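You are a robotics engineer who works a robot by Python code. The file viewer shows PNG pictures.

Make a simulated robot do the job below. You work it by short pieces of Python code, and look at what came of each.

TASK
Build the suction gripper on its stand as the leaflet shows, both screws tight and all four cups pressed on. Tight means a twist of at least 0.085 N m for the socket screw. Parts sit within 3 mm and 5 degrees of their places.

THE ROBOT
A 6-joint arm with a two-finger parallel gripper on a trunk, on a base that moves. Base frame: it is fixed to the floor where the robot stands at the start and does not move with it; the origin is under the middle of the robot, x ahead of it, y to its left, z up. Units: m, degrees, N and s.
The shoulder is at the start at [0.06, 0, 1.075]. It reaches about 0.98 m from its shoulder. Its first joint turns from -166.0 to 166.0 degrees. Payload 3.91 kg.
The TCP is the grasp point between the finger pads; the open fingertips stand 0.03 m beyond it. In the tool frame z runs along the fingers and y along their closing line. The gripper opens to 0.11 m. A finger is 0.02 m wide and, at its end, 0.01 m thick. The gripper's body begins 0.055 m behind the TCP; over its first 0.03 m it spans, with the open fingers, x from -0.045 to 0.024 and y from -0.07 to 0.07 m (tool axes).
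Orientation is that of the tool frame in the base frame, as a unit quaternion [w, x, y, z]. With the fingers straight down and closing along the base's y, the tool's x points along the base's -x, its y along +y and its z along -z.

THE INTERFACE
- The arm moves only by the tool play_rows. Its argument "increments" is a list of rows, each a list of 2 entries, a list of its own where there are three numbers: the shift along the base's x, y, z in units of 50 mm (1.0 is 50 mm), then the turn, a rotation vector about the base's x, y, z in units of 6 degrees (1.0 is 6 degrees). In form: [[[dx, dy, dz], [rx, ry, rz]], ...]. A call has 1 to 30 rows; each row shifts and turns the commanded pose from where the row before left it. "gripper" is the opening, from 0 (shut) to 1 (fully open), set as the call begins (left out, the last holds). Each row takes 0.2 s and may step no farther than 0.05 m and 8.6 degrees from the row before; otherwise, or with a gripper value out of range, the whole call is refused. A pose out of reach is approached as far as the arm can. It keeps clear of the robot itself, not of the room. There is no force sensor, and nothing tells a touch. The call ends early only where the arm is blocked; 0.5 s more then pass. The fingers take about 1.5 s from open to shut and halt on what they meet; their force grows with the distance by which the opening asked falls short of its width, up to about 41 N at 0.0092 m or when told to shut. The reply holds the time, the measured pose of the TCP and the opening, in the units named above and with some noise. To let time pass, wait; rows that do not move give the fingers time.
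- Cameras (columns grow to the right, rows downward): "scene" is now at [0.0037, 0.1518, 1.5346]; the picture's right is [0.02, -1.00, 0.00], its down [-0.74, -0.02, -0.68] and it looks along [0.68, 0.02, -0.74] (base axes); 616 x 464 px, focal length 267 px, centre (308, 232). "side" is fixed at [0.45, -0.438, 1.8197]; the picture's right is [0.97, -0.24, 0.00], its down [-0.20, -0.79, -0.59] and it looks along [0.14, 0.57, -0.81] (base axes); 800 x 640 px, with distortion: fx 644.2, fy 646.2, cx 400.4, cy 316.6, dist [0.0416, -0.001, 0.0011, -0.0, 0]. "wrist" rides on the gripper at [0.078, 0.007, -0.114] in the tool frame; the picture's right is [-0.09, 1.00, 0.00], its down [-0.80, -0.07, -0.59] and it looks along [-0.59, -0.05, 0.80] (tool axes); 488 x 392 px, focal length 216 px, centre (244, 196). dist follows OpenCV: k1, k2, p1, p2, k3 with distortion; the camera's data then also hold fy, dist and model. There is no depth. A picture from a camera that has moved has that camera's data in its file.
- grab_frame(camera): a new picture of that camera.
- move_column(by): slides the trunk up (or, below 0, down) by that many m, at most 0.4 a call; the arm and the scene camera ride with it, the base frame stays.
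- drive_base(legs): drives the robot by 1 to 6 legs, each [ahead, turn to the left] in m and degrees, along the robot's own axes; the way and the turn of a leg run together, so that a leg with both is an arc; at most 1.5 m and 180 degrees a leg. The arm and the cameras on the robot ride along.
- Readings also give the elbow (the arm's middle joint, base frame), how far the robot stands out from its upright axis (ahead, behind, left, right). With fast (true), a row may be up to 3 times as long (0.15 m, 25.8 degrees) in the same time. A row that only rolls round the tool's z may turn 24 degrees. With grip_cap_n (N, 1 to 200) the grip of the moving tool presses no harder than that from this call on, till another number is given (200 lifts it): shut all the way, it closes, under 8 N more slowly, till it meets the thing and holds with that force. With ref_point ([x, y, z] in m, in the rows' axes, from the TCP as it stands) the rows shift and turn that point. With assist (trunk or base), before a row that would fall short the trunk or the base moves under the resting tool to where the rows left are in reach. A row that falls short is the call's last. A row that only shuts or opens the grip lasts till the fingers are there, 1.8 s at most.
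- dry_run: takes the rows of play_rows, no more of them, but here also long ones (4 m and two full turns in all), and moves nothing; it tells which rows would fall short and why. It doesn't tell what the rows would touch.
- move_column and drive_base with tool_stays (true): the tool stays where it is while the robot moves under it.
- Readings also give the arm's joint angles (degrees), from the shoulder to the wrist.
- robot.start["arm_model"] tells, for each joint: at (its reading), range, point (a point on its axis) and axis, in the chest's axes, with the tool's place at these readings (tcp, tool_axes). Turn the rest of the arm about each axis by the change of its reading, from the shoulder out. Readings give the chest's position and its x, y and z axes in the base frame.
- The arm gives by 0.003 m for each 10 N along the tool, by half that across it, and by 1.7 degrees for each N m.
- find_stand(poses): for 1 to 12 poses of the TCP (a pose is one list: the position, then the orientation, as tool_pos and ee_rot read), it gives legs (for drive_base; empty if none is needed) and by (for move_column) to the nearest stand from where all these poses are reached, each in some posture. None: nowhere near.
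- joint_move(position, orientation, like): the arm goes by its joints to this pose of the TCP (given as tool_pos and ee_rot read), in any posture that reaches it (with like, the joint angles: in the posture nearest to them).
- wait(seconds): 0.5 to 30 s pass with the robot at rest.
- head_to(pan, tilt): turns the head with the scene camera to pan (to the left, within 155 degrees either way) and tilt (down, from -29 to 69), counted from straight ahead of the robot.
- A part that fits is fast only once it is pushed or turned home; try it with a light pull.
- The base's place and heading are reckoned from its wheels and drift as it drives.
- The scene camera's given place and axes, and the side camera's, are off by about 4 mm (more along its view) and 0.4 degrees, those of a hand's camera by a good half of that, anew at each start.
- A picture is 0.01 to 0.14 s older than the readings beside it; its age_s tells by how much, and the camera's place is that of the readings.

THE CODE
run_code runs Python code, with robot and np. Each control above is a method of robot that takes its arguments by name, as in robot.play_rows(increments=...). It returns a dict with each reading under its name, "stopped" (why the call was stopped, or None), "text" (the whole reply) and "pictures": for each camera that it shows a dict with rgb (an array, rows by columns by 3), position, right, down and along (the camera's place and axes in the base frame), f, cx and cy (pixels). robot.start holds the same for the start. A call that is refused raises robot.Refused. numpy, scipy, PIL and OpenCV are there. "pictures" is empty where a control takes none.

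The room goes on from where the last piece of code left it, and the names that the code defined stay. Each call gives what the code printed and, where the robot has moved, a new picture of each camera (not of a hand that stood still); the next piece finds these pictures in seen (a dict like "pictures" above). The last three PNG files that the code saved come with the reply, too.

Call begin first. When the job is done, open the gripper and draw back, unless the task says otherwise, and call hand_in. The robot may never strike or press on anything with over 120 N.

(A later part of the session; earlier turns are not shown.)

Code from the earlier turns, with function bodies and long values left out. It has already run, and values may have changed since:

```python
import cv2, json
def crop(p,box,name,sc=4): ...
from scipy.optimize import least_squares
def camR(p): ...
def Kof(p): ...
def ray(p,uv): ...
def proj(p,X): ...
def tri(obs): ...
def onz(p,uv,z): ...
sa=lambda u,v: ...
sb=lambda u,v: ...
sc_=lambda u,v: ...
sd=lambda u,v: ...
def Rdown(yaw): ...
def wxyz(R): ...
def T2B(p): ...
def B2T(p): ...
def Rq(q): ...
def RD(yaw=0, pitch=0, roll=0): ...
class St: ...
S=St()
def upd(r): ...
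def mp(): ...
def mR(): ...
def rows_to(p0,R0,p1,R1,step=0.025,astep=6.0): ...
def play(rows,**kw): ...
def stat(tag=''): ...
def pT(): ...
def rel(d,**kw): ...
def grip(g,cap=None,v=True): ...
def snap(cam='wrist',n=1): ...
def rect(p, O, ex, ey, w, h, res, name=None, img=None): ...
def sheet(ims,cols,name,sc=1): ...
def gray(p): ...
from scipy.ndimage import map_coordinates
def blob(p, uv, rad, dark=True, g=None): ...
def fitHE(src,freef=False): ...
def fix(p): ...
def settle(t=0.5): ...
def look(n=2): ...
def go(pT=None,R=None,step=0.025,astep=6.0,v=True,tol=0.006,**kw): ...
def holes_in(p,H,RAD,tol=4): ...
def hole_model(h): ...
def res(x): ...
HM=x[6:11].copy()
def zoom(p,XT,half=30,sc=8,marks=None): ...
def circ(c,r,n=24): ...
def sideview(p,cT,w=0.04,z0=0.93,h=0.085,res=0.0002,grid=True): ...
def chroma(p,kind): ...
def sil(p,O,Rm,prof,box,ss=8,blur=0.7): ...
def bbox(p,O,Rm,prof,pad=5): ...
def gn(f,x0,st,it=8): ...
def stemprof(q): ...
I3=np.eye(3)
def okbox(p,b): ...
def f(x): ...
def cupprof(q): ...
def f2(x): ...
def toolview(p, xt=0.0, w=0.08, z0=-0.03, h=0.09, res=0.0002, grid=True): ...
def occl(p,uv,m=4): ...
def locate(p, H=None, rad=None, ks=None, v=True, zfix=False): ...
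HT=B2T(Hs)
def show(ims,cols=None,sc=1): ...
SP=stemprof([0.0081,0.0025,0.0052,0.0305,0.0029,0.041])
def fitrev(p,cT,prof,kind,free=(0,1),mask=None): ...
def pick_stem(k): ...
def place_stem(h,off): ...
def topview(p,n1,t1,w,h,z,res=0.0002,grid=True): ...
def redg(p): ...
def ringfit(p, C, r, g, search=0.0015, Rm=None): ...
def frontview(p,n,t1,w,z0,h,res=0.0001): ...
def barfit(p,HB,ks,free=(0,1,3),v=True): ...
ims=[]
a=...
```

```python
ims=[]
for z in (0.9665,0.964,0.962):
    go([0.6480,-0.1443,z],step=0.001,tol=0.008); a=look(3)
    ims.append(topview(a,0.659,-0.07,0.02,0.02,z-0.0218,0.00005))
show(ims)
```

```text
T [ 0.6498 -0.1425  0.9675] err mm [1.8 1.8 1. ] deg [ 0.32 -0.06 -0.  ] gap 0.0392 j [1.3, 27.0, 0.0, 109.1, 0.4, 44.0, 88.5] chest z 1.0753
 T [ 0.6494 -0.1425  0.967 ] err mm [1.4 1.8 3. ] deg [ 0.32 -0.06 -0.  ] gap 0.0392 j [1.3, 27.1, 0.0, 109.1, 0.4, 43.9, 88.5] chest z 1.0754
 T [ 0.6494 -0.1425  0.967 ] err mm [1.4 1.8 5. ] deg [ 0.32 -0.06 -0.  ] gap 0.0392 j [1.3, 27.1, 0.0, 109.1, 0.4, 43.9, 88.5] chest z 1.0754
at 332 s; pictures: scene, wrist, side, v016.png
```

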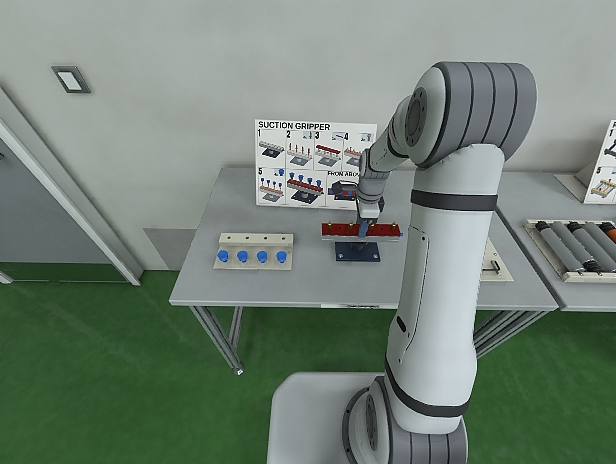

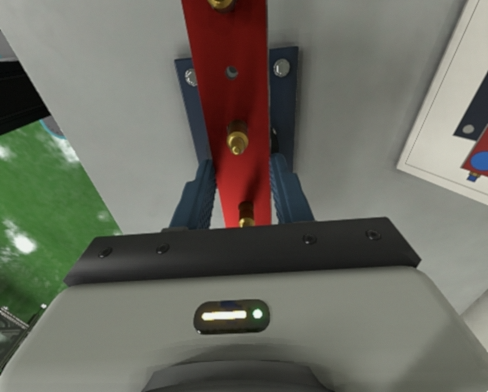

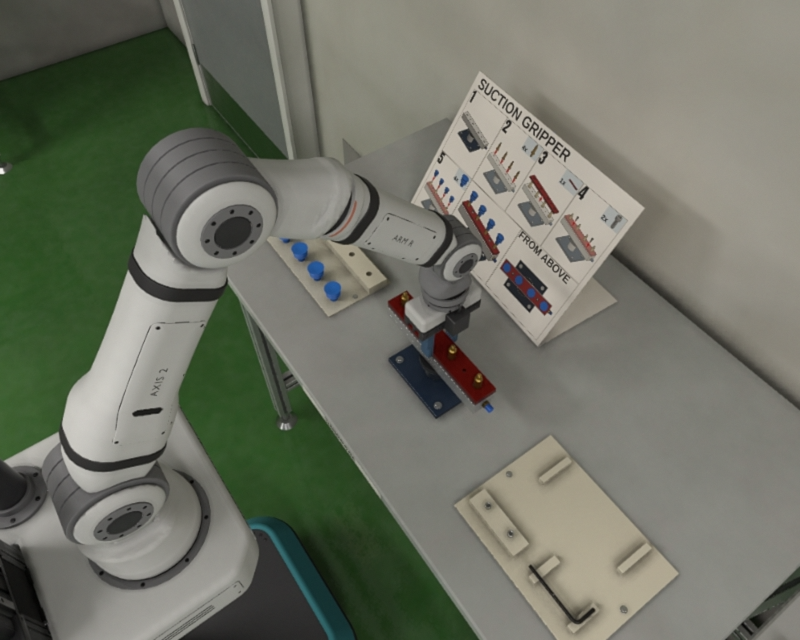

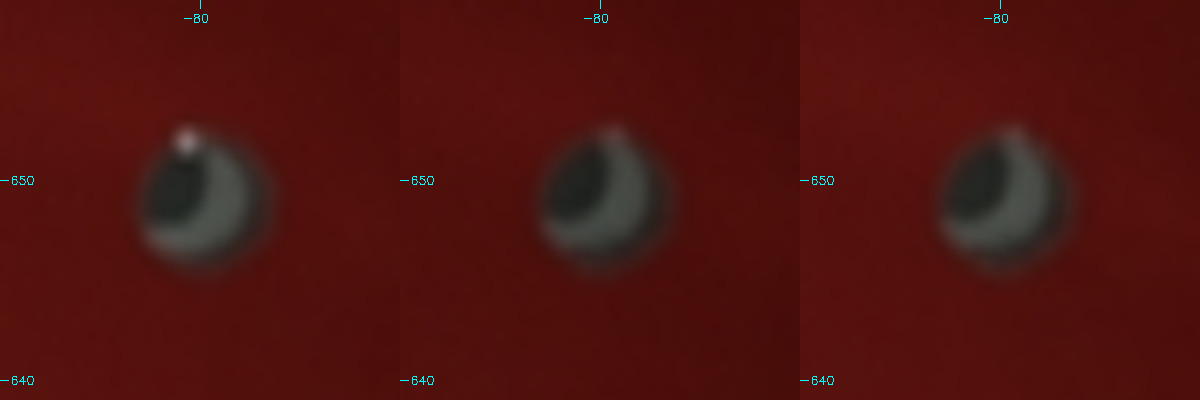

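```python
go([0.6480,-0.1443,0.9655],step=0.001,tol=0.008)
grip(0.07); settle()
go([0.6480,-0.1443,1.04],step=0.015); grip(0.11)
VC=[]
for pos,yaw,pit in [([0.648,-0.143,1.02],0,0),([0.727,-0.0874,1.02],0,0),([0.7265,-0.2151,1.02],0,0),([0.65,-0.143,1.03],0,0),([0.62,-0.143,1.03],0,25)]:
    go(pos,RD(yaw,pit),astep=8,v=False); VC.append(look(3))
show([topview(VC[1],0.659,-0.069,0.02,0.02,0.945,0.00005),topview(VC[2],0.657,-0.197,0.02,0.02,0.945,0.00005)])
show([topview(VC[0],0.685,-0.01,0.27,0.07,0.945,0.0002),frontview(VC[4],0.628,-0.01,0.27,0.99,0.07,0.0002)],1)
```

```text
T [ 0.6494 -0.1425  0.9671] err mm [1.4 1.8 1.6] deg [ 0.32 -0.06 -0.  ] gap 0.0392 j [1.3, 27.0, 0.0, 109.1, 0.4, 44.0, 88.6] chest z 1.0752
grip T [ 0.6487 -0.1439  0.9685] err mm [0.7 0.4 3. ] deg [ 0.35  0.1  -0.  ] gap 0.0702 j [1.4, 27.1, 0.0, 109.0, 0.4, 44.0, 88.4] chest z 1.0753
 T [ 0.6486 -0.1443  1.0426] err mm [0.6 0.  2.6] deg [ 0.32 -0.06 -0.  ] gap 0.0702 j [1.4, 20.9, 0.0, 105.2, 0.3, 54.0, 88.5] chest z 1.0753
grip T [ 0.6478 -0.1429  1.0418] err mm [-0.2  1.4  1.8] deg [ 0.32 -0.06 -0.  ] gap 0.1101 j [1.4, 20.9, 0.0, 105.2, 0.3, 54.0, 88.5] chest z 1.0753
at 348 s; pictures: scene, wrist, side, v017.png, v018.png
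```

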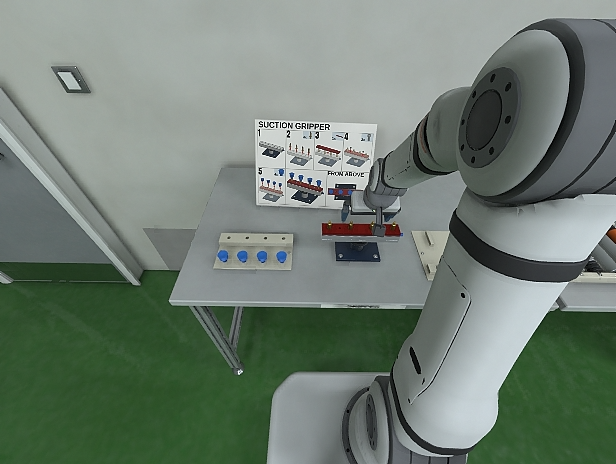

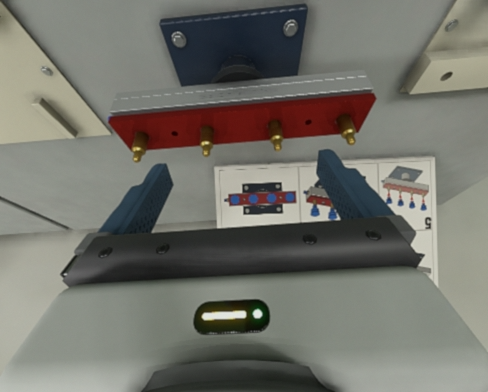

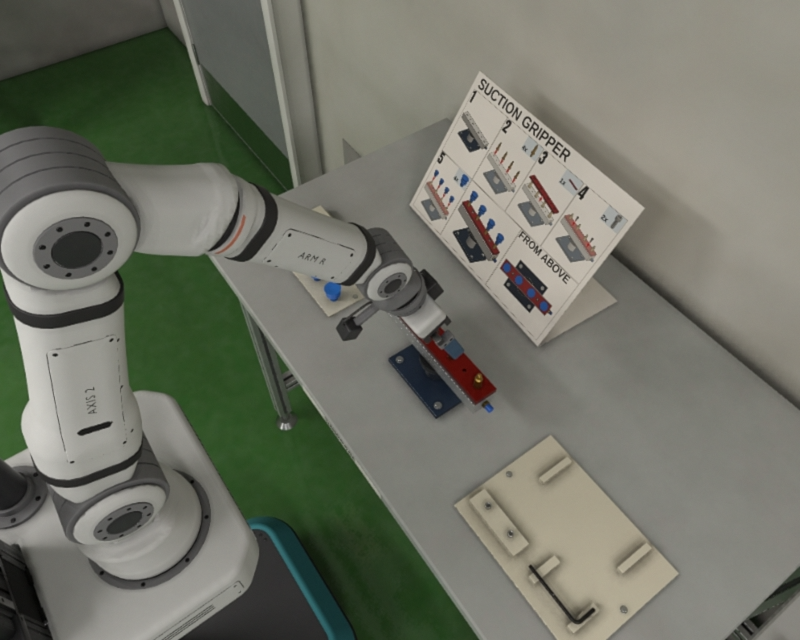

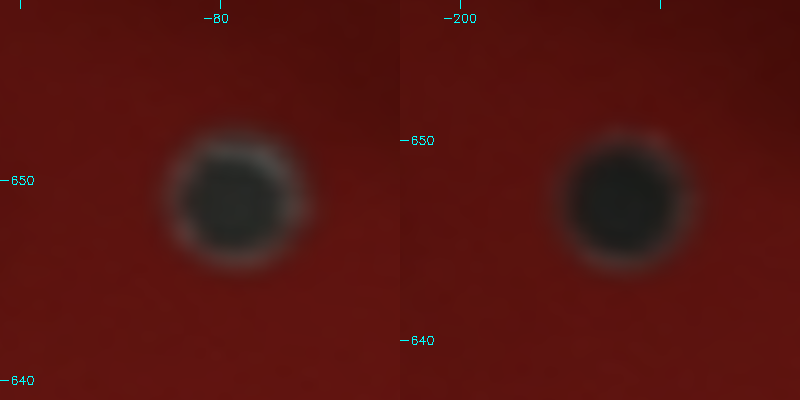

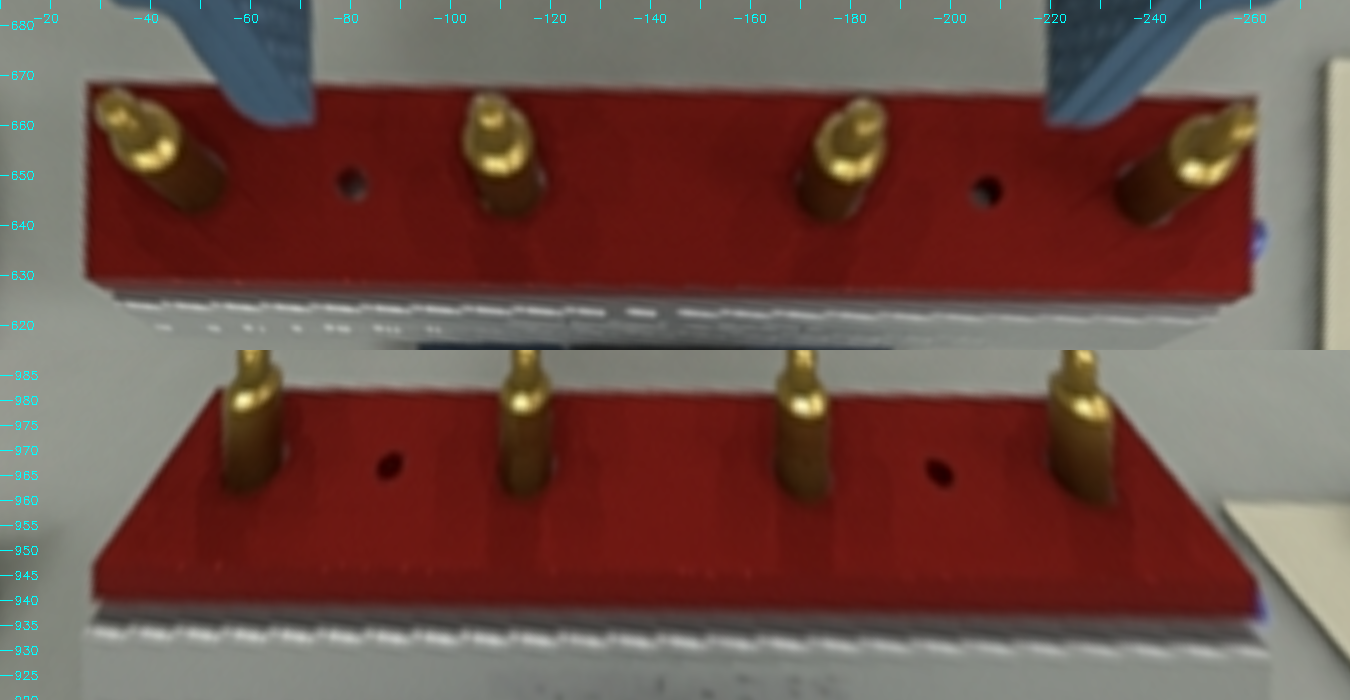

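```python
go([0.62,-0.143,1.05],RD(),v=False)
go([0.56,-0.42,1.05],step=0.04,v=False)
grip(0.04)
SCR=np.array([[0.5590,-0.3765],[0.5583,-0.4270]])
VD=[]
for pos,yaw,pit in [([*SCR[1],0.925],0,0),([*SCR[1],0.925],90,0),([*SCR[1],0.925],-90,0),([*SCR[1],0.925],0,0),([SCR[1,0],-0.41,0.91],0,30)]:
    go(pos,RD(yaw,pit),astep=8,v=False); VD.append(look(3))
show([topview(p,0.57,-0.415,0.025,0.025,0.8725,0.0001) for p in VD]+[topview(p,0.57,-0.365,0.025,0.025,0.8725,0.0001) for p in VD],5,1.2)
show([sideview(VD[4],c,w=0.025,z0=0.885,h=0.035,res=0.00006) for c in SCR])
```

```text
grip T [ 0.5596 -0.42    1.0514] err mm [-0.4 -0.   1.4] deg [0.18 0.32 0.15] gap 0.04 j [34.8, 20.8, 0.0, 103.7, -0.1, 55.7, -35.4] chest z 1.0753
at 369 s; pictures: scene, wrist, side, v019.png, v020.png
```

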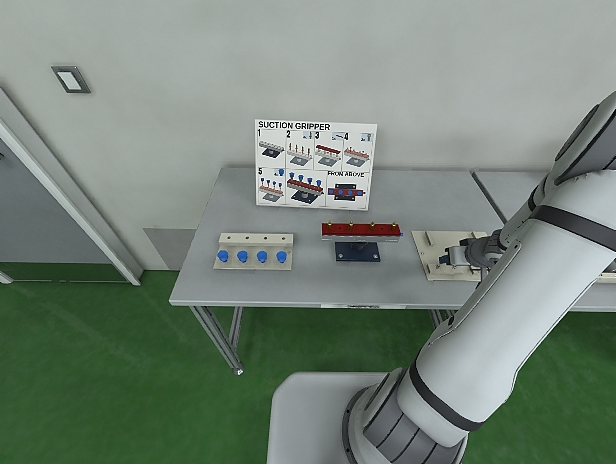

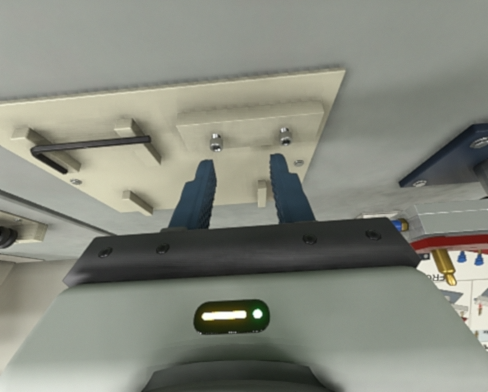

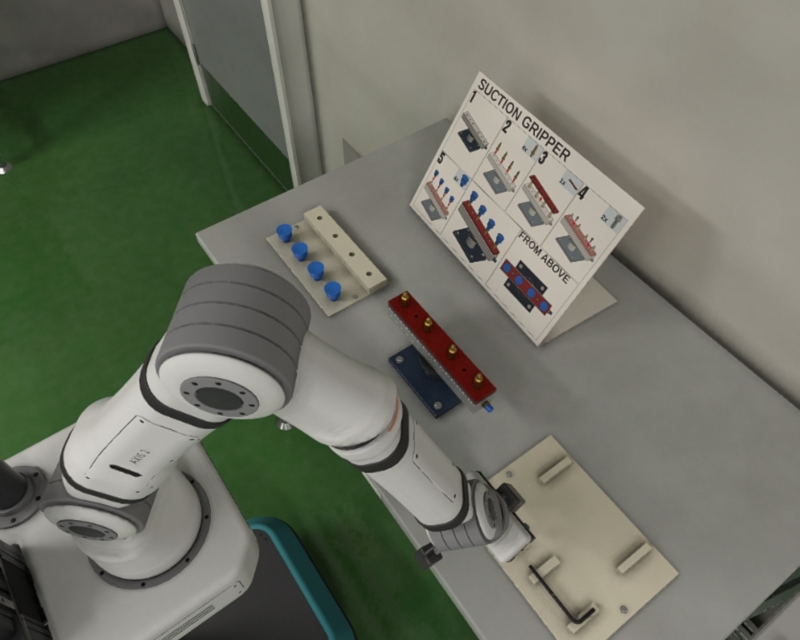

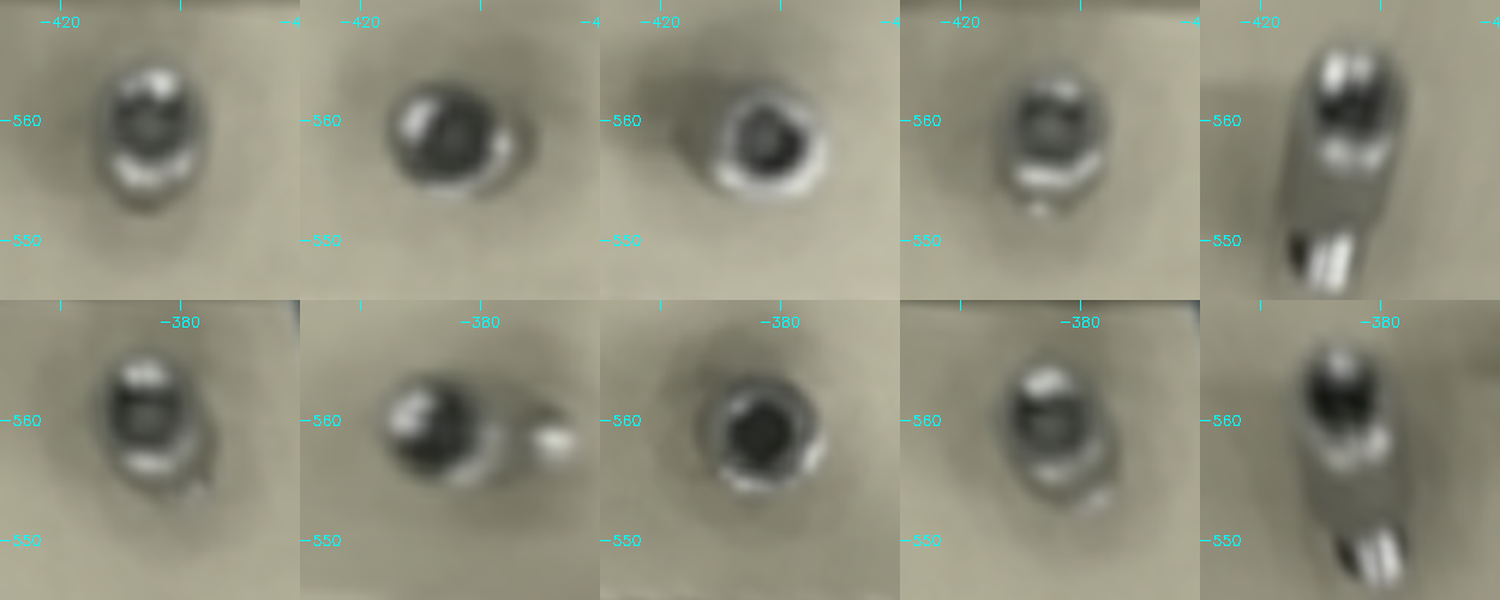

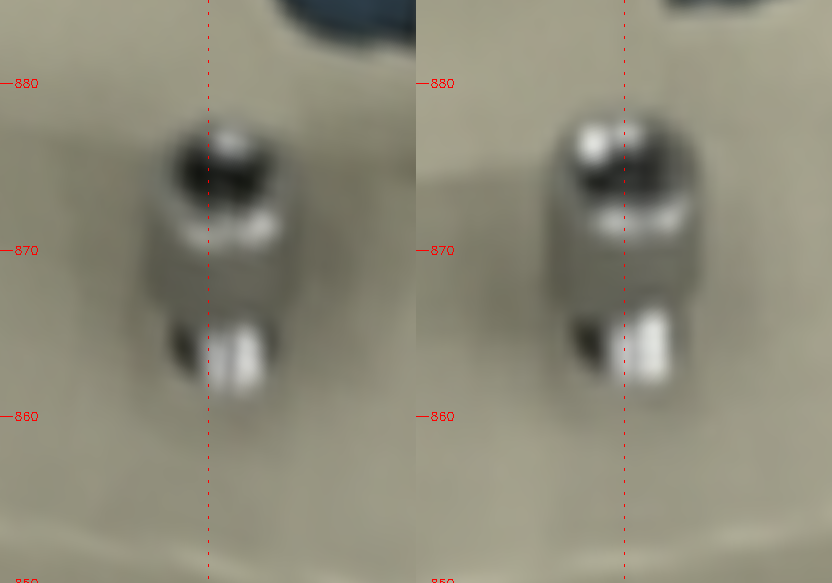

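```python
SCR=np.array([[0.5592,-0.3777],[0.5587,-0.4275]])
go([*SCR[1],0.925],RD(),v=False); grip(0.02)
go([*SCR[1],0.8982],step=0.005); a=look(3)
def tooltop(p,zt,w=0.04,res=0.00008,rings=(0.00425,)):
    # picture resampled on the tool's plane z=zt; up = -tool x (away from the camera), right = -tool y
    Rm=p['cR'].as_matrix(); O=p['cp']+Rm@[-w/2,w/2,zt]
    im=rect(p,O,-Rm[:,1],Rm[:,0],w,w,res).copy(); c=im.shape[0]//2
    for r_ in rings:
        for an in np.linspace(0,2*np.pi,24,endpoint=False): cv2.circle(im,(int(round(c+r_/res*np.cos(an))),int(round(c+r_/res*np.sin(an)))),1,(255,0,0),-1)
    cv2.drawMarker(im,(c,c),(255,0,0),cv2.MARKER_CROSS,9,1)
    return im
show([tooltop(a,0.024)])
```

```text
grip T [ 0.5603 -0.4271  0.9275] err mm [1.6 0.4 2.5] deg [ 0.09 -0.13  0.01] gap 0.0201 j [35.6, 31.8, 0.0, 108.9, 0.3, 39.2, -36.3] chest z 1.0753
 T [ 0.5591 -0.4255  0.8999] err mm [0.4 2.  1.7] deg [ 0.09 -0.13  0.01] gap 0.0201 j [35.7, 34.7, 0.0, 109.3, 0.3, 36.0, -36.4] chest z 1.0753
at 373 s; pictures: scene, wrist, side, v021.png
```

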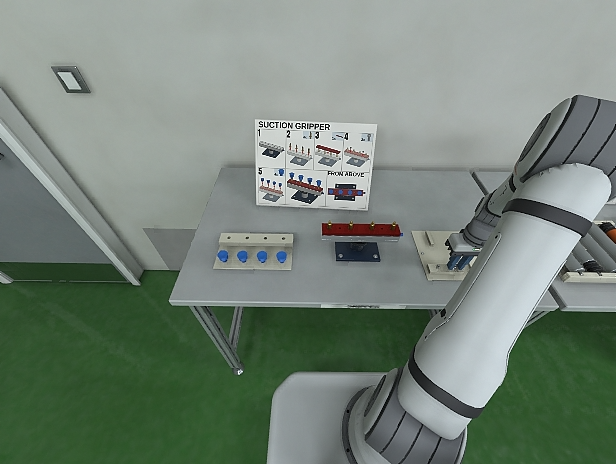

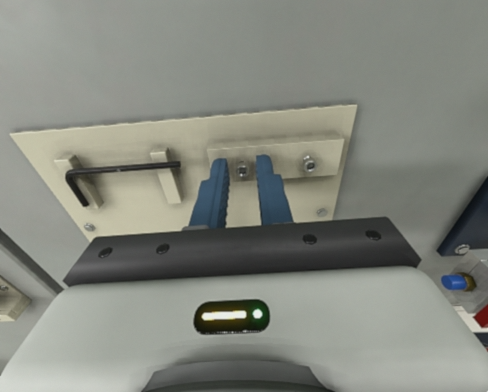

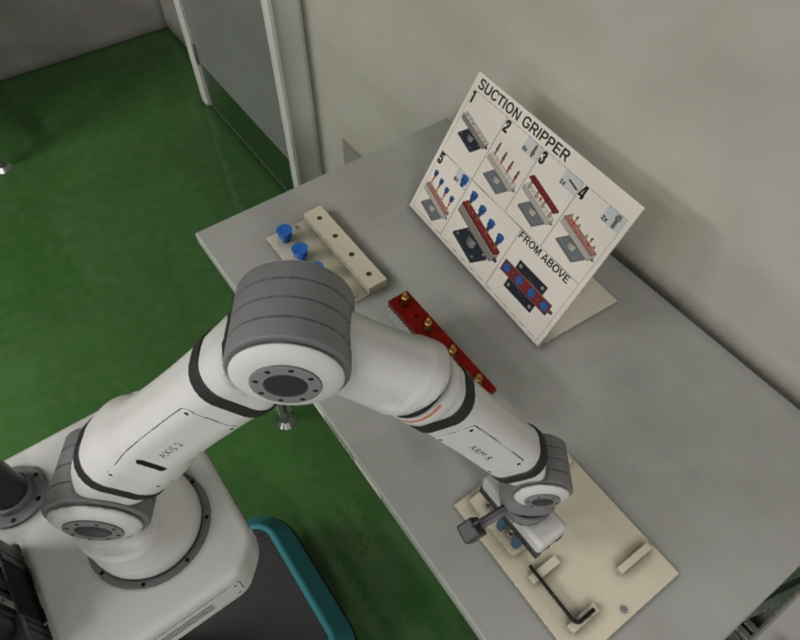

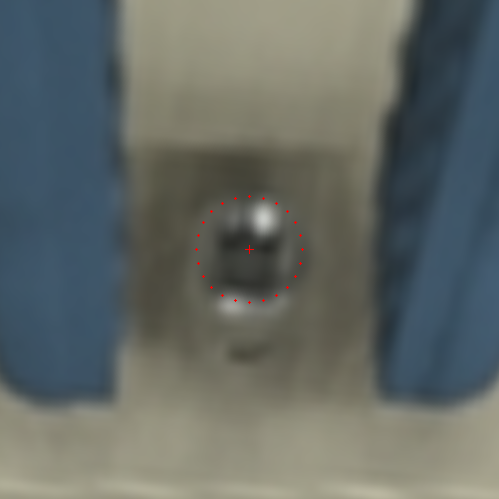

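```python
rel([-0.0004,0,0],v=False); a=look(3)
grip(0.0,cap=25); settle(); b=look(3)
rel([0,0,0.015],step=0.003); rel([0,0,0.05],step=0.015); c=look(4)
show([tooltop(p,0.0245) for p in (a,b,c)])
show([toolview(c,0.0,w=0.04,z0=0.01,h=0.06,res=0.0001)])
```

```text
grip T [ 0.5587 -0.4255  0.8997] err mm [0.4 2.  1.5] deg [ 0.09 -0.13  0.01] gap 0.0088 j [35.7, 34.7, 0.0, 109.3, 0.3, 35.9, -36.4] chest z 1.0754
 T [ 0.558  -0.4269  0.9146] err mm [-0.3  0.6  1.4] deg [ 0.09 -0.13  0.01] gap 0.0087 j [35.7, 33.1, 0.0, 109.2, 0.2, 37.7, -36.4] chest z 1.0753
 T [ 0.5593 -0.4257  0.9647] err mm [1.  1.8 1.5] deg [ 0.09 -0.13  0.01] gap 0.0087 j [35.7, 28.2, 0.0, 107.8, 0.2, 44.0, -36.4] chest z 1.0753
at 379 s; pictures: scene, wrist, side, v022.png, v023.png
```

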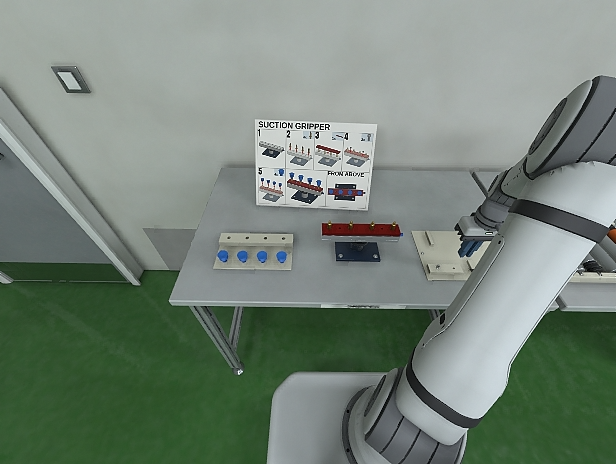

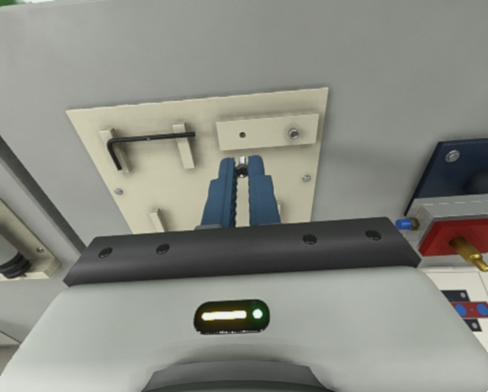

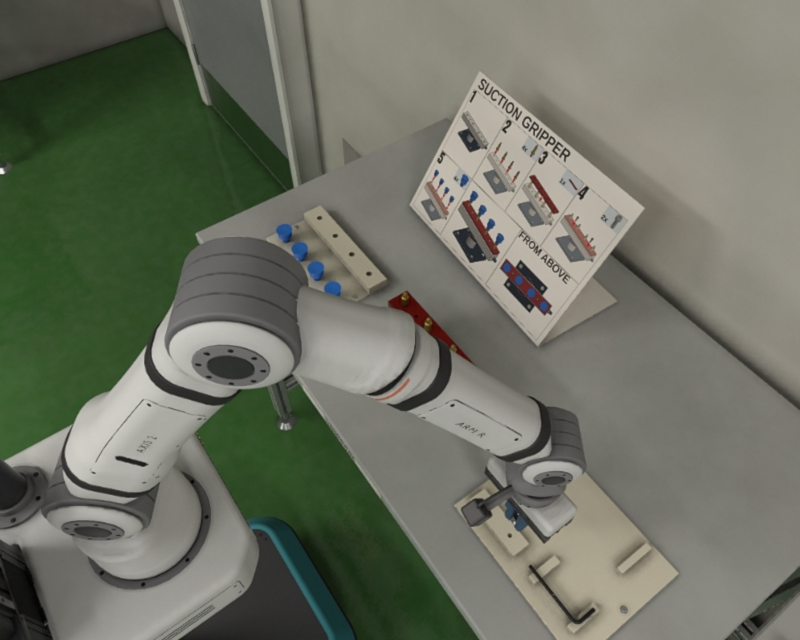

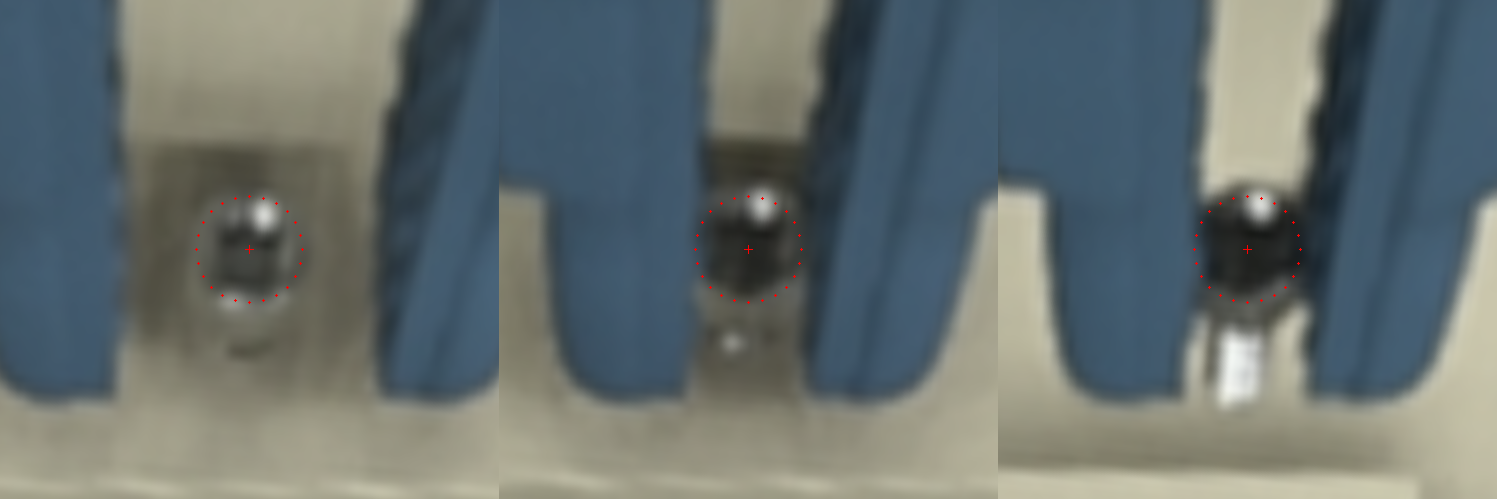

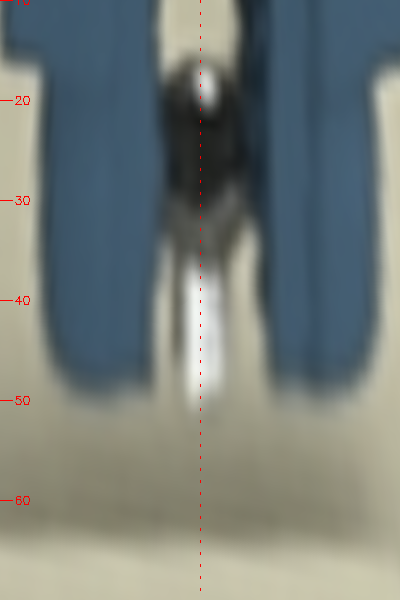

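```python
ZB=0.944
go([*pT()[:2],1.05],v=False)
go([0.647,-0.2078,1.05],RD(75),step=0.025,v=False)
go([0.647,-0.2078,1.05],RD(155),astep=8)
go([0.647,-0.2078,1.004],step=0.008); a=look(3)
def holefit(p,cT,r=0.003,search=0.0018):
    g=p['img'][...,0].astype(np.float32); C=T2B(cT)
    for s_ in (search,0.001):
        q=ringfit(p,C,r,g,search=s_)
        if q is None: return None
        C=q[0]
    return B2T(C),q[1],q[2]
print(holefit(a,[0.647,-0.2078,ZB]),holefit(a,[0.6488,-0.080,ZB]))
show([tooltop(a,1.004-ZB,rings=(0.003,)),topview(a,0.667,-0.188,0.04,0.04,ZB,0.00008)])
```

```text
T [ 0.6469 -0.2072  1.0517] err mm [-0.1  0.6  1.7] deg [-0.11  0.05 -0.32] gap 0.0087 j [8.5, 20.9, 0.0, 103.7, -0.1, 55.4, -163.7] chest z 1.0753
 T [ 0.6482 -0.2087  1.0061] err mm [ 1.2 -0.9  2.1] deg [-0.11  0.05 -0.44] gap 0.0087 j [8.5, 24.4, 0.0, 106.3, -0.1, 49.3, -163.5] chest z 1.0754
(array([ 0.6462, -0.2069,  0.944 ]), np.float64(0.0027908957081840403), np.float64(0.03625611563536643)) (array([ 0.6467, -0.0788,  0.944 ]), np.float64(0.002658584805082774), np.float64(0.11553713092291788))
at 389 s; pictures: scene, wrist, side, v024.png
```

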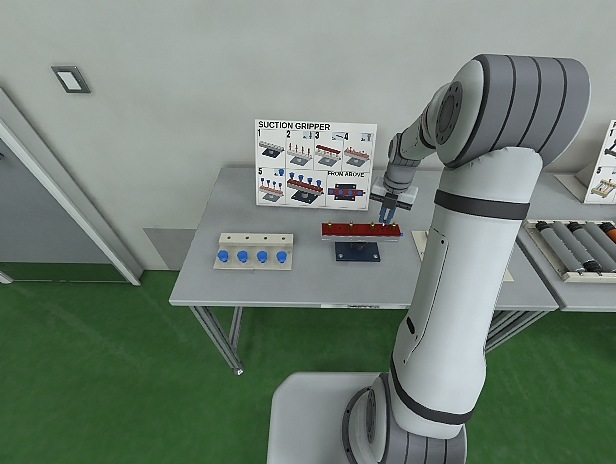

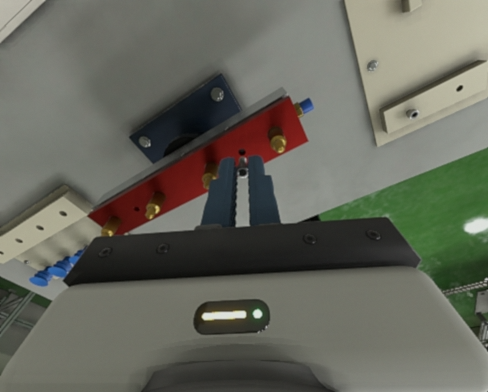

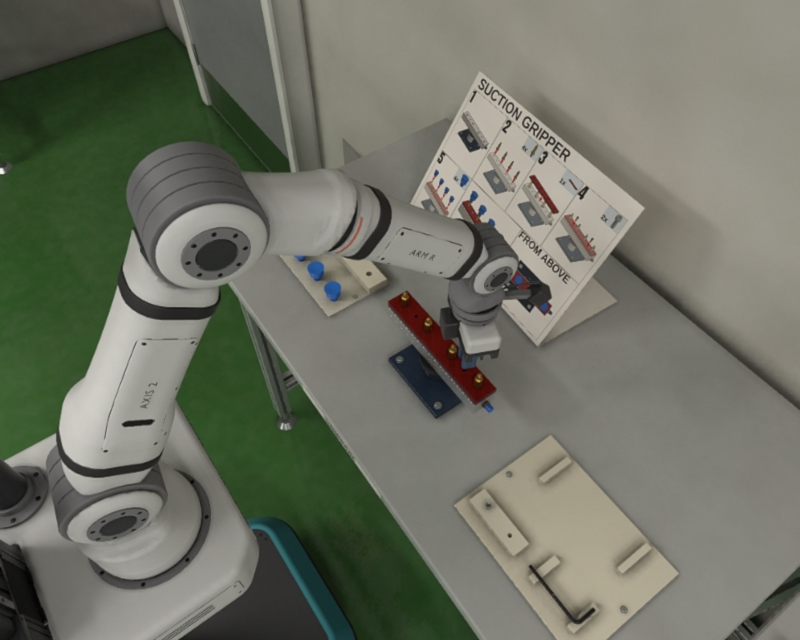

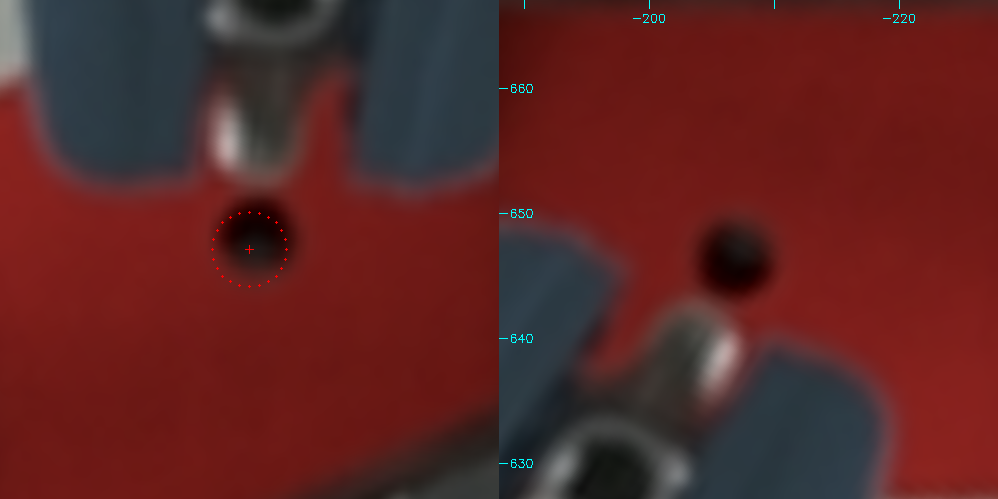

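```python
def tool2T(v): return B2T(S.R.apply(np.array(v,float)))
tipoff=[-0.0004,0,0]
def servo_hole(cT,n=3,dz=-0.0005):
    for i in range(n):
        a=look(3); h=holefit(a,cT); e=h[0]-pT()-tool2T(tipoff); e[2]=0; print('hole',h[0],round(h[1]*2000,1),round(h[2],2),'err',np.round(e[:2]*1000,2))
        if np.linalg.norm(e)<0.00022: break
        rel(e*0.6+[0,0,dz],v=False)
    return a
a=servo_hole([0.6462,-0.2069,ZB],4,0)
ims=[tooltop(a,pT()[2]-ZB,rings=(0.003,))]
for z in (0.997,0.991):
    go([*pT()[:2],z],step=0.002); a=look(3); ims.append(tooltop(a,z-ZB,rings=(0.003,)))
show(ims)
```

```text
hole [ 0.6462 -0.2068  0.944 ] 5.6 0.04 err [-0.45  0.84]
hole [ 0.6459 -0.2065  0.944 ] 5.5 0.06 err [-0.49  0.63]
hole [ 0.6464 -0.2071  0.944 ] 5.5 0.06 err [ 0.33 -0.3 ]
hole [ 0.6466 -0.2072  0.944 ] 5.6 0.08 err [ 0.37 -0.31]
 T [ 0.6483 -0.2074  0.9983] err mm [ 1.5 -0.1  1.3] deg [-0.11  0.05 -0.44] gap 0.0087 j [8.5, 24.9, 0.0, 106.9, -0.1, 48.1, -163.5] chest z 1.0753
 T [ 0.6478 -0.207   0.9923] err mm [1.  0.3 1.3] deg [-0.11  0.05 -0.44] gap 0.0087 j [8.5, 25.4, 0.0, 107.2, -0.1, 47.3, -163.5] chest z 1.0753
at 396 s; pictures: scene, wrist, side, v025.png
```

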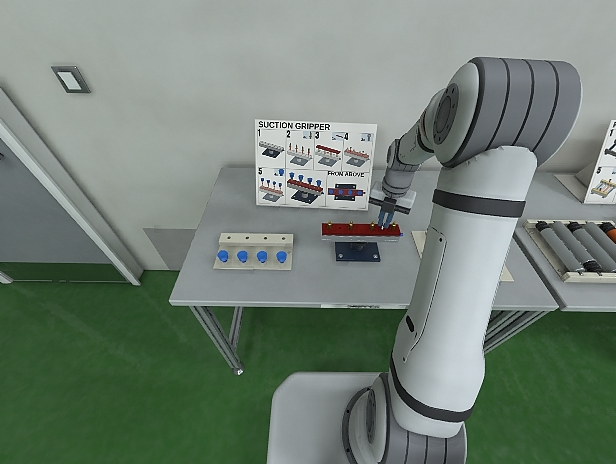

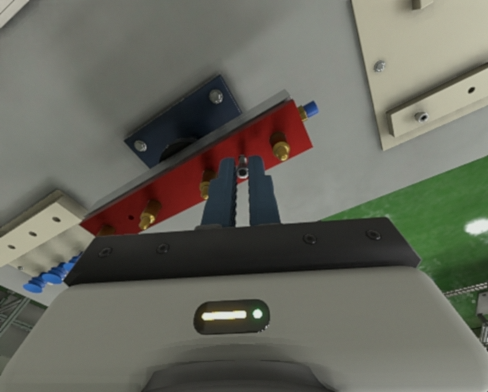

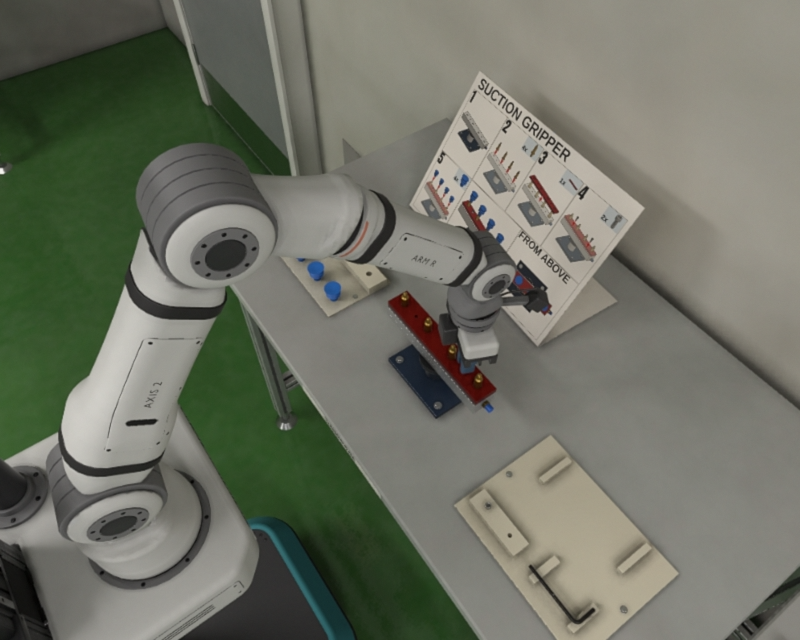

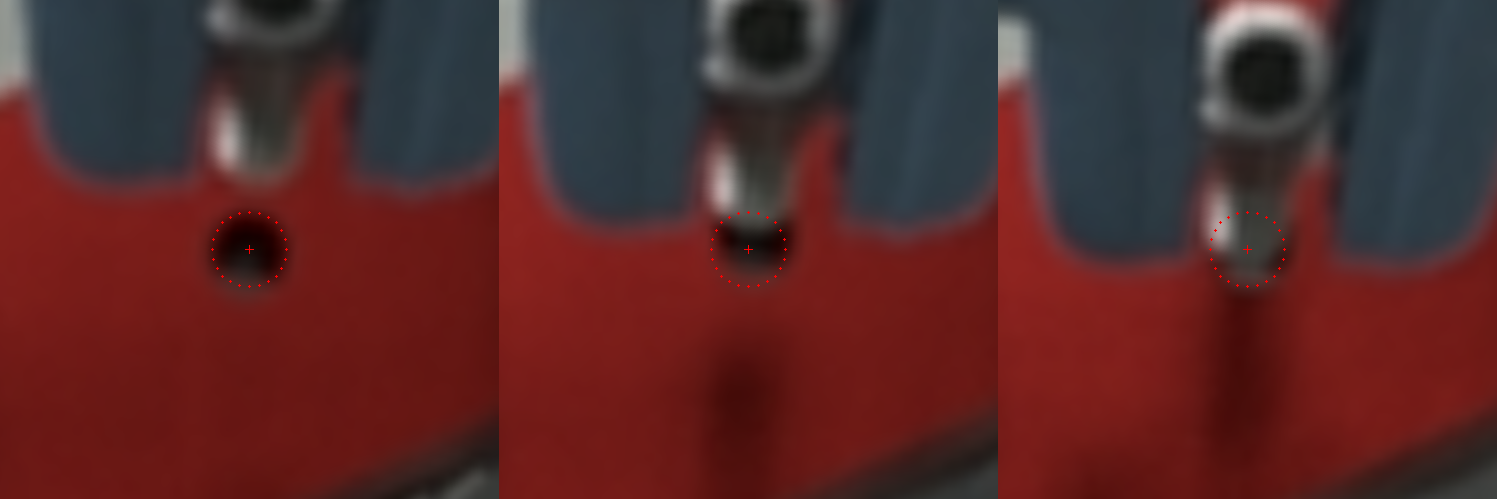

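```python
from scipy.spatial import ConvexHull
from scipy.ndimage import binary_dilation
BOX=np.array([0.6479,-0.1435,0.944,0.0142,0.117,0.02,0.006]) # n,t,ztop,angle,halfL,halfW,thick
def boxpts(b):
    d=np.array([np.sin(b[3]),np.cos(b[3]),0]); e=np.array([np.cos(b[3]),-np.sin(b[3]),0])
    return T2B(np.array([b[:3]+i*b[4]*d+j*b[5]*e-[0,0,k*b[6]] for i in(-1,1) for j in(-1,1) for k in(0,1)]))
def boxedges(p,b,srch=5):
    im=p['img']; g=(im[...,0]-0.5*(im[...,1]+im[...,2])).astype(np.float32)
    bad=((im[...,2]-im[...,0])>10)|((im[...,1]-im[...,2])>22); bad[215:]=True; bad[:2]=True; bad[:,:2]=True; bad[:,-2:]=True
    for k in (0,2,3,5):
        try:
            bb=bbox(p,T2B(HT[k]),I3,SP,2); bb=(max(bb[0],0),max(bb[1],0),min(bb[2],488),min(bb[3],392))
            if bb[2]>bb[0] and bb[3]>bb[1]: bad[bb[1]:bb[3],bb[0]:bb[2]]|=sil(p,T2B(HT[k]),I3,SP[3:],bb,2)>0.05
        except Exception: pass
    bad=binary_dilation(bad,iterations=2)
    X=boxpts(b); uv=proj(p,X); hv=ConvexHull(uv).vertices; out=[]; ss_=np.arange(-srch,srch+0.01,0.25)
    for i,j in zip(hv,np.roll(hv,-1)):
        L=np.linalg.norm(uv[j]-uv[i])
        if L<14: continue
        tn=(uv[j]-uv[i])/L; nr=np.array([tn[1],-tn[0]])
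        for s_ in np.arange(5,L-5,2.0):
            q=uv[i]+tn*s_+np.outer(ss_,nr)
            if q.min()<1 or q[:,0].max()>486 or q[:,1].max()>214: continue
            if bad[q[:,1].astype(int),q[:,0].astype(int)].any(): continue
            v=map_coordinates(g,[q[:,1]-0.5,q[:,0]-0.5],order=1); hi=v[:6].mean(); lo=v[-6:].mean()
            if hi<30 or lo>0.4*hi: continue
            fr=np.clip((v-lo)/(hi-lo),0,1.1); out.append((i,j,q[0]+nr*(fr.sum()-0.5)*0.25))
    return out
def boxres(p,b,ed):
    uv=proj(p,boxpts(b)); I=np.array([e[0] for e in ed]); J=np.array([e[1] for e in ed]); Q=np.array([e[2] for e in ed])
    t=uv[J]-uv[I]; t/=np.linalg.norm(t,axis=1)[:,None]; w=Q-uv[I]
    return w[:,0]*t[:,1]-w[:,1]*t[:,0]
def track(p,v=True,b0=None):
    b=BOX.copy() if b0 is None else b0.copy()
    for srch in (7,4,4):
        ed=boxedges(p,b,srch)
        def f(x):
            bb=b.copy(); bb[:4]=x; return np.r_[boxres(p,bb,ed),(x-BOX[:4])*[50,50,50,50]]
        o=least_squares(f,b[:4],loss='soft_l1',f_scale=0.3,x_scale=0.001); b[:4]=o.x
    d=BOX[:4]-b[:4]
    if v: print('track d mm',np.round(d[:3]*1000,2),'yaw',round(np.degrees(d[3]),2),'true TCP',B2T(p['cp'])+d[:3],'n',len(ed),'rms',round(float(np.sqrt(np.mean(o.fun**2))),2))
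    return b
VV=VC+[a]
bs=[track(p) for p in VV]
for it in range(2):
    eds=[boxedges(p,b,4) for p,b in zip(VV,bs)]
    def f(x):
        out=[]
        for i,p in enumerate(VV):
            out+= [boxres(p,np.r_[x[7+4*i:11+4*i],x[4:7]],eds[i]),(x[7+4*i:11+4*i]-x[:4])/[0.0003,0.0003,0.0003,0.002]*2]
        return np.concatenate(out)
    o=least_squares(f,np.r_[BOX,np.concatenate([b[:4] for b in bs])],loss='soft_l1',f_scale=0.5,x_scale=0.001); BOX=o.x[:7].copy(); print(BOX)
    bs=[track(p) for p in VV]
```

```text
track d mm [-2.48 -2.76  5.42] yaw 0.16 true TCP [ 0.6455 -0.1458  1.0254] n 196 rms 0.07
track d mm [-0.49  0.32  2.43] yaw 0.06 true TCP [ 0.7265 -0.0871  1.0224] n 213 rms 0.11
track d mm [ 0.44  1.06 -0.26] yaw 0.05 true TCP [ 0.7269 -0.214   1.0197] n 134 rms 0.13
track d mm [-3.11 -1.89  5.5 ] yaw 0.17 true TCP [ 0.6469 -0.1449  1.0355] n 194 rms 0.07
track d mm [ 0.3   0.59 -0.68] yaw 0.17 true TCP [ 0.6203 -0.1424  1.0293] n 234 rms 0.12
track d mm [3.49 0.23 4.34] yaw 0.6 true TCP [ 0.6503 -0.2071  0.9953] n 144 rms 0.18
[ 0.6479 -0.1443  0.9456  0.0117  0.1162  0.0192  0.0075]
track d mm [-0.15 -0.88  0.9 ] yaw 0.02 true TCP [ 0.6479 -0.1439  1.0209] n 202 rms 0.16
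track d mm [-0.36  0.69 -3.46] yaw -0.08 true TCP [ 0.7266 -0.0867  1.0165] n 214 rms 0.12
track d mm [-0.13  0.65 -0.2 ] yaw -0.09 true TCP [ 0.7264 -0.2145  1.0198] n 134 rms 0.14
track d mm [-0.75  0.03  0.56] yaw 0.03 true TCP [ 0.6493 -0.143   1.0306] n 200 rms 0.15
track d mm [ 0.86 -0.28 -0.24] yaw 0.03 true TCP [ 0.6209 -0.1433  1.0298] n 231 rms 0.14
track d mm [ 1.89 -0.07  1.54] yaw 0.46 true TCP [ 0.6487 -0.2074  0.9925] n 143 rms 0.17
[ 0.6479 -0.1444  0.9457  0.0117  0.1161  0.0193  0.0072]
track d mm [-0.26 -1.08  1.2 ] yaw 0.02 true TCP [ 0.6477 -0.1441  1.0212] n 202 rms 0.19
track d mm [-0.43  0.43 -2.71] yaw -0.08 true TCP [ 0.7266 -0.087   1.0173] n 213 rms 0.12
track d mm [-0.11  0.61 -0.19] yaw -0.1 true TCP [ 0.7264 -0.2145  1.0198] n 132 rms 0.13
track d mm [-0.95 -0.32  1.12] yaw 0.02 true TCP [ 0.6491 -0.1433  1.0311] n 199 rms 0.18
track d mm [ 1.01 -0.32 -0.25] yaw 0.03 true TCP [ 0.621  -0.1433  1.0298] n 232 rms 0.16
track d mm [ 1.88 -0.07  1.84] yaw 0.46 true TCP [ 0.6487 -0.2074  0.9928] n 144 rms 0.17
at 396 s; pictures: none, as the robot has not moved
```

```python
ims=[]
for z in (0.989,0.987,0.985,0.983,0.981,0.979,0.977):
    go([*pT()[:2],z],step=0.001,v=False); a=look(2); b=track(a); lag=(mp()-S.p)[2]; print('   z',z,'meas lag',round(lag*1000,1),S.r['finger_gap'])
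    ims.append(tooltop(a,0.0245,w=0.03))
    if lag>0.0035: break
show(ims,4)
```

```text
track d mm [1.81 0.03 1.96] yaw 0.48 true TCP [ 0.6487 -0.2073  0.991 ] n 141 rms 0.15
   z 0.989 meas lag 1.6 0.0087
track d mm [2.03 0.03 2.14] yaw 0.5 true TCP [ 0.6489 -0.2073  0.9891] n 138 rms 0.12
   z 0.987 meas lag 1.7 0.0087
track d mm [1.32 0.08 0.79] yaw 0.53 true TCP [ 0.6482 -0.2072  0.9858] n 137 rms 0.14
   z 0.985 meas lag 0.0 0.0087
track d mm [1.65 0.11 0.99] yaw 0.54 true TCP [ 0.6485 -0.2072  0.984 ] n 136 rms 0.15
   z 0.983 meas lag 1.0 0.0087
track d mm [1.9  0.15 1.08] yaw 0.54 true TCP [ 0.6488 -0.2071  0.9821] n 134 rms 0.16
   z 0.981 meas lag 1.2 0.0087
track d mm [1.49 0.2  1.59] yaw 0.53 true TCP [ 0.6483 -0.2071  0.9806] n 133 rms 0.15
   z 0.979 meas lag 1.7 0.0087
track d mm [1.52 0.2  3.57] yaw 0.54 true TCP [ 0.6484 -0.2071  0.9806] n 132 rms 0.15
   z 0.977 meas lag 3.7 0.0087
at 405 s; pictures: scene, wrist, side, v026.png
```

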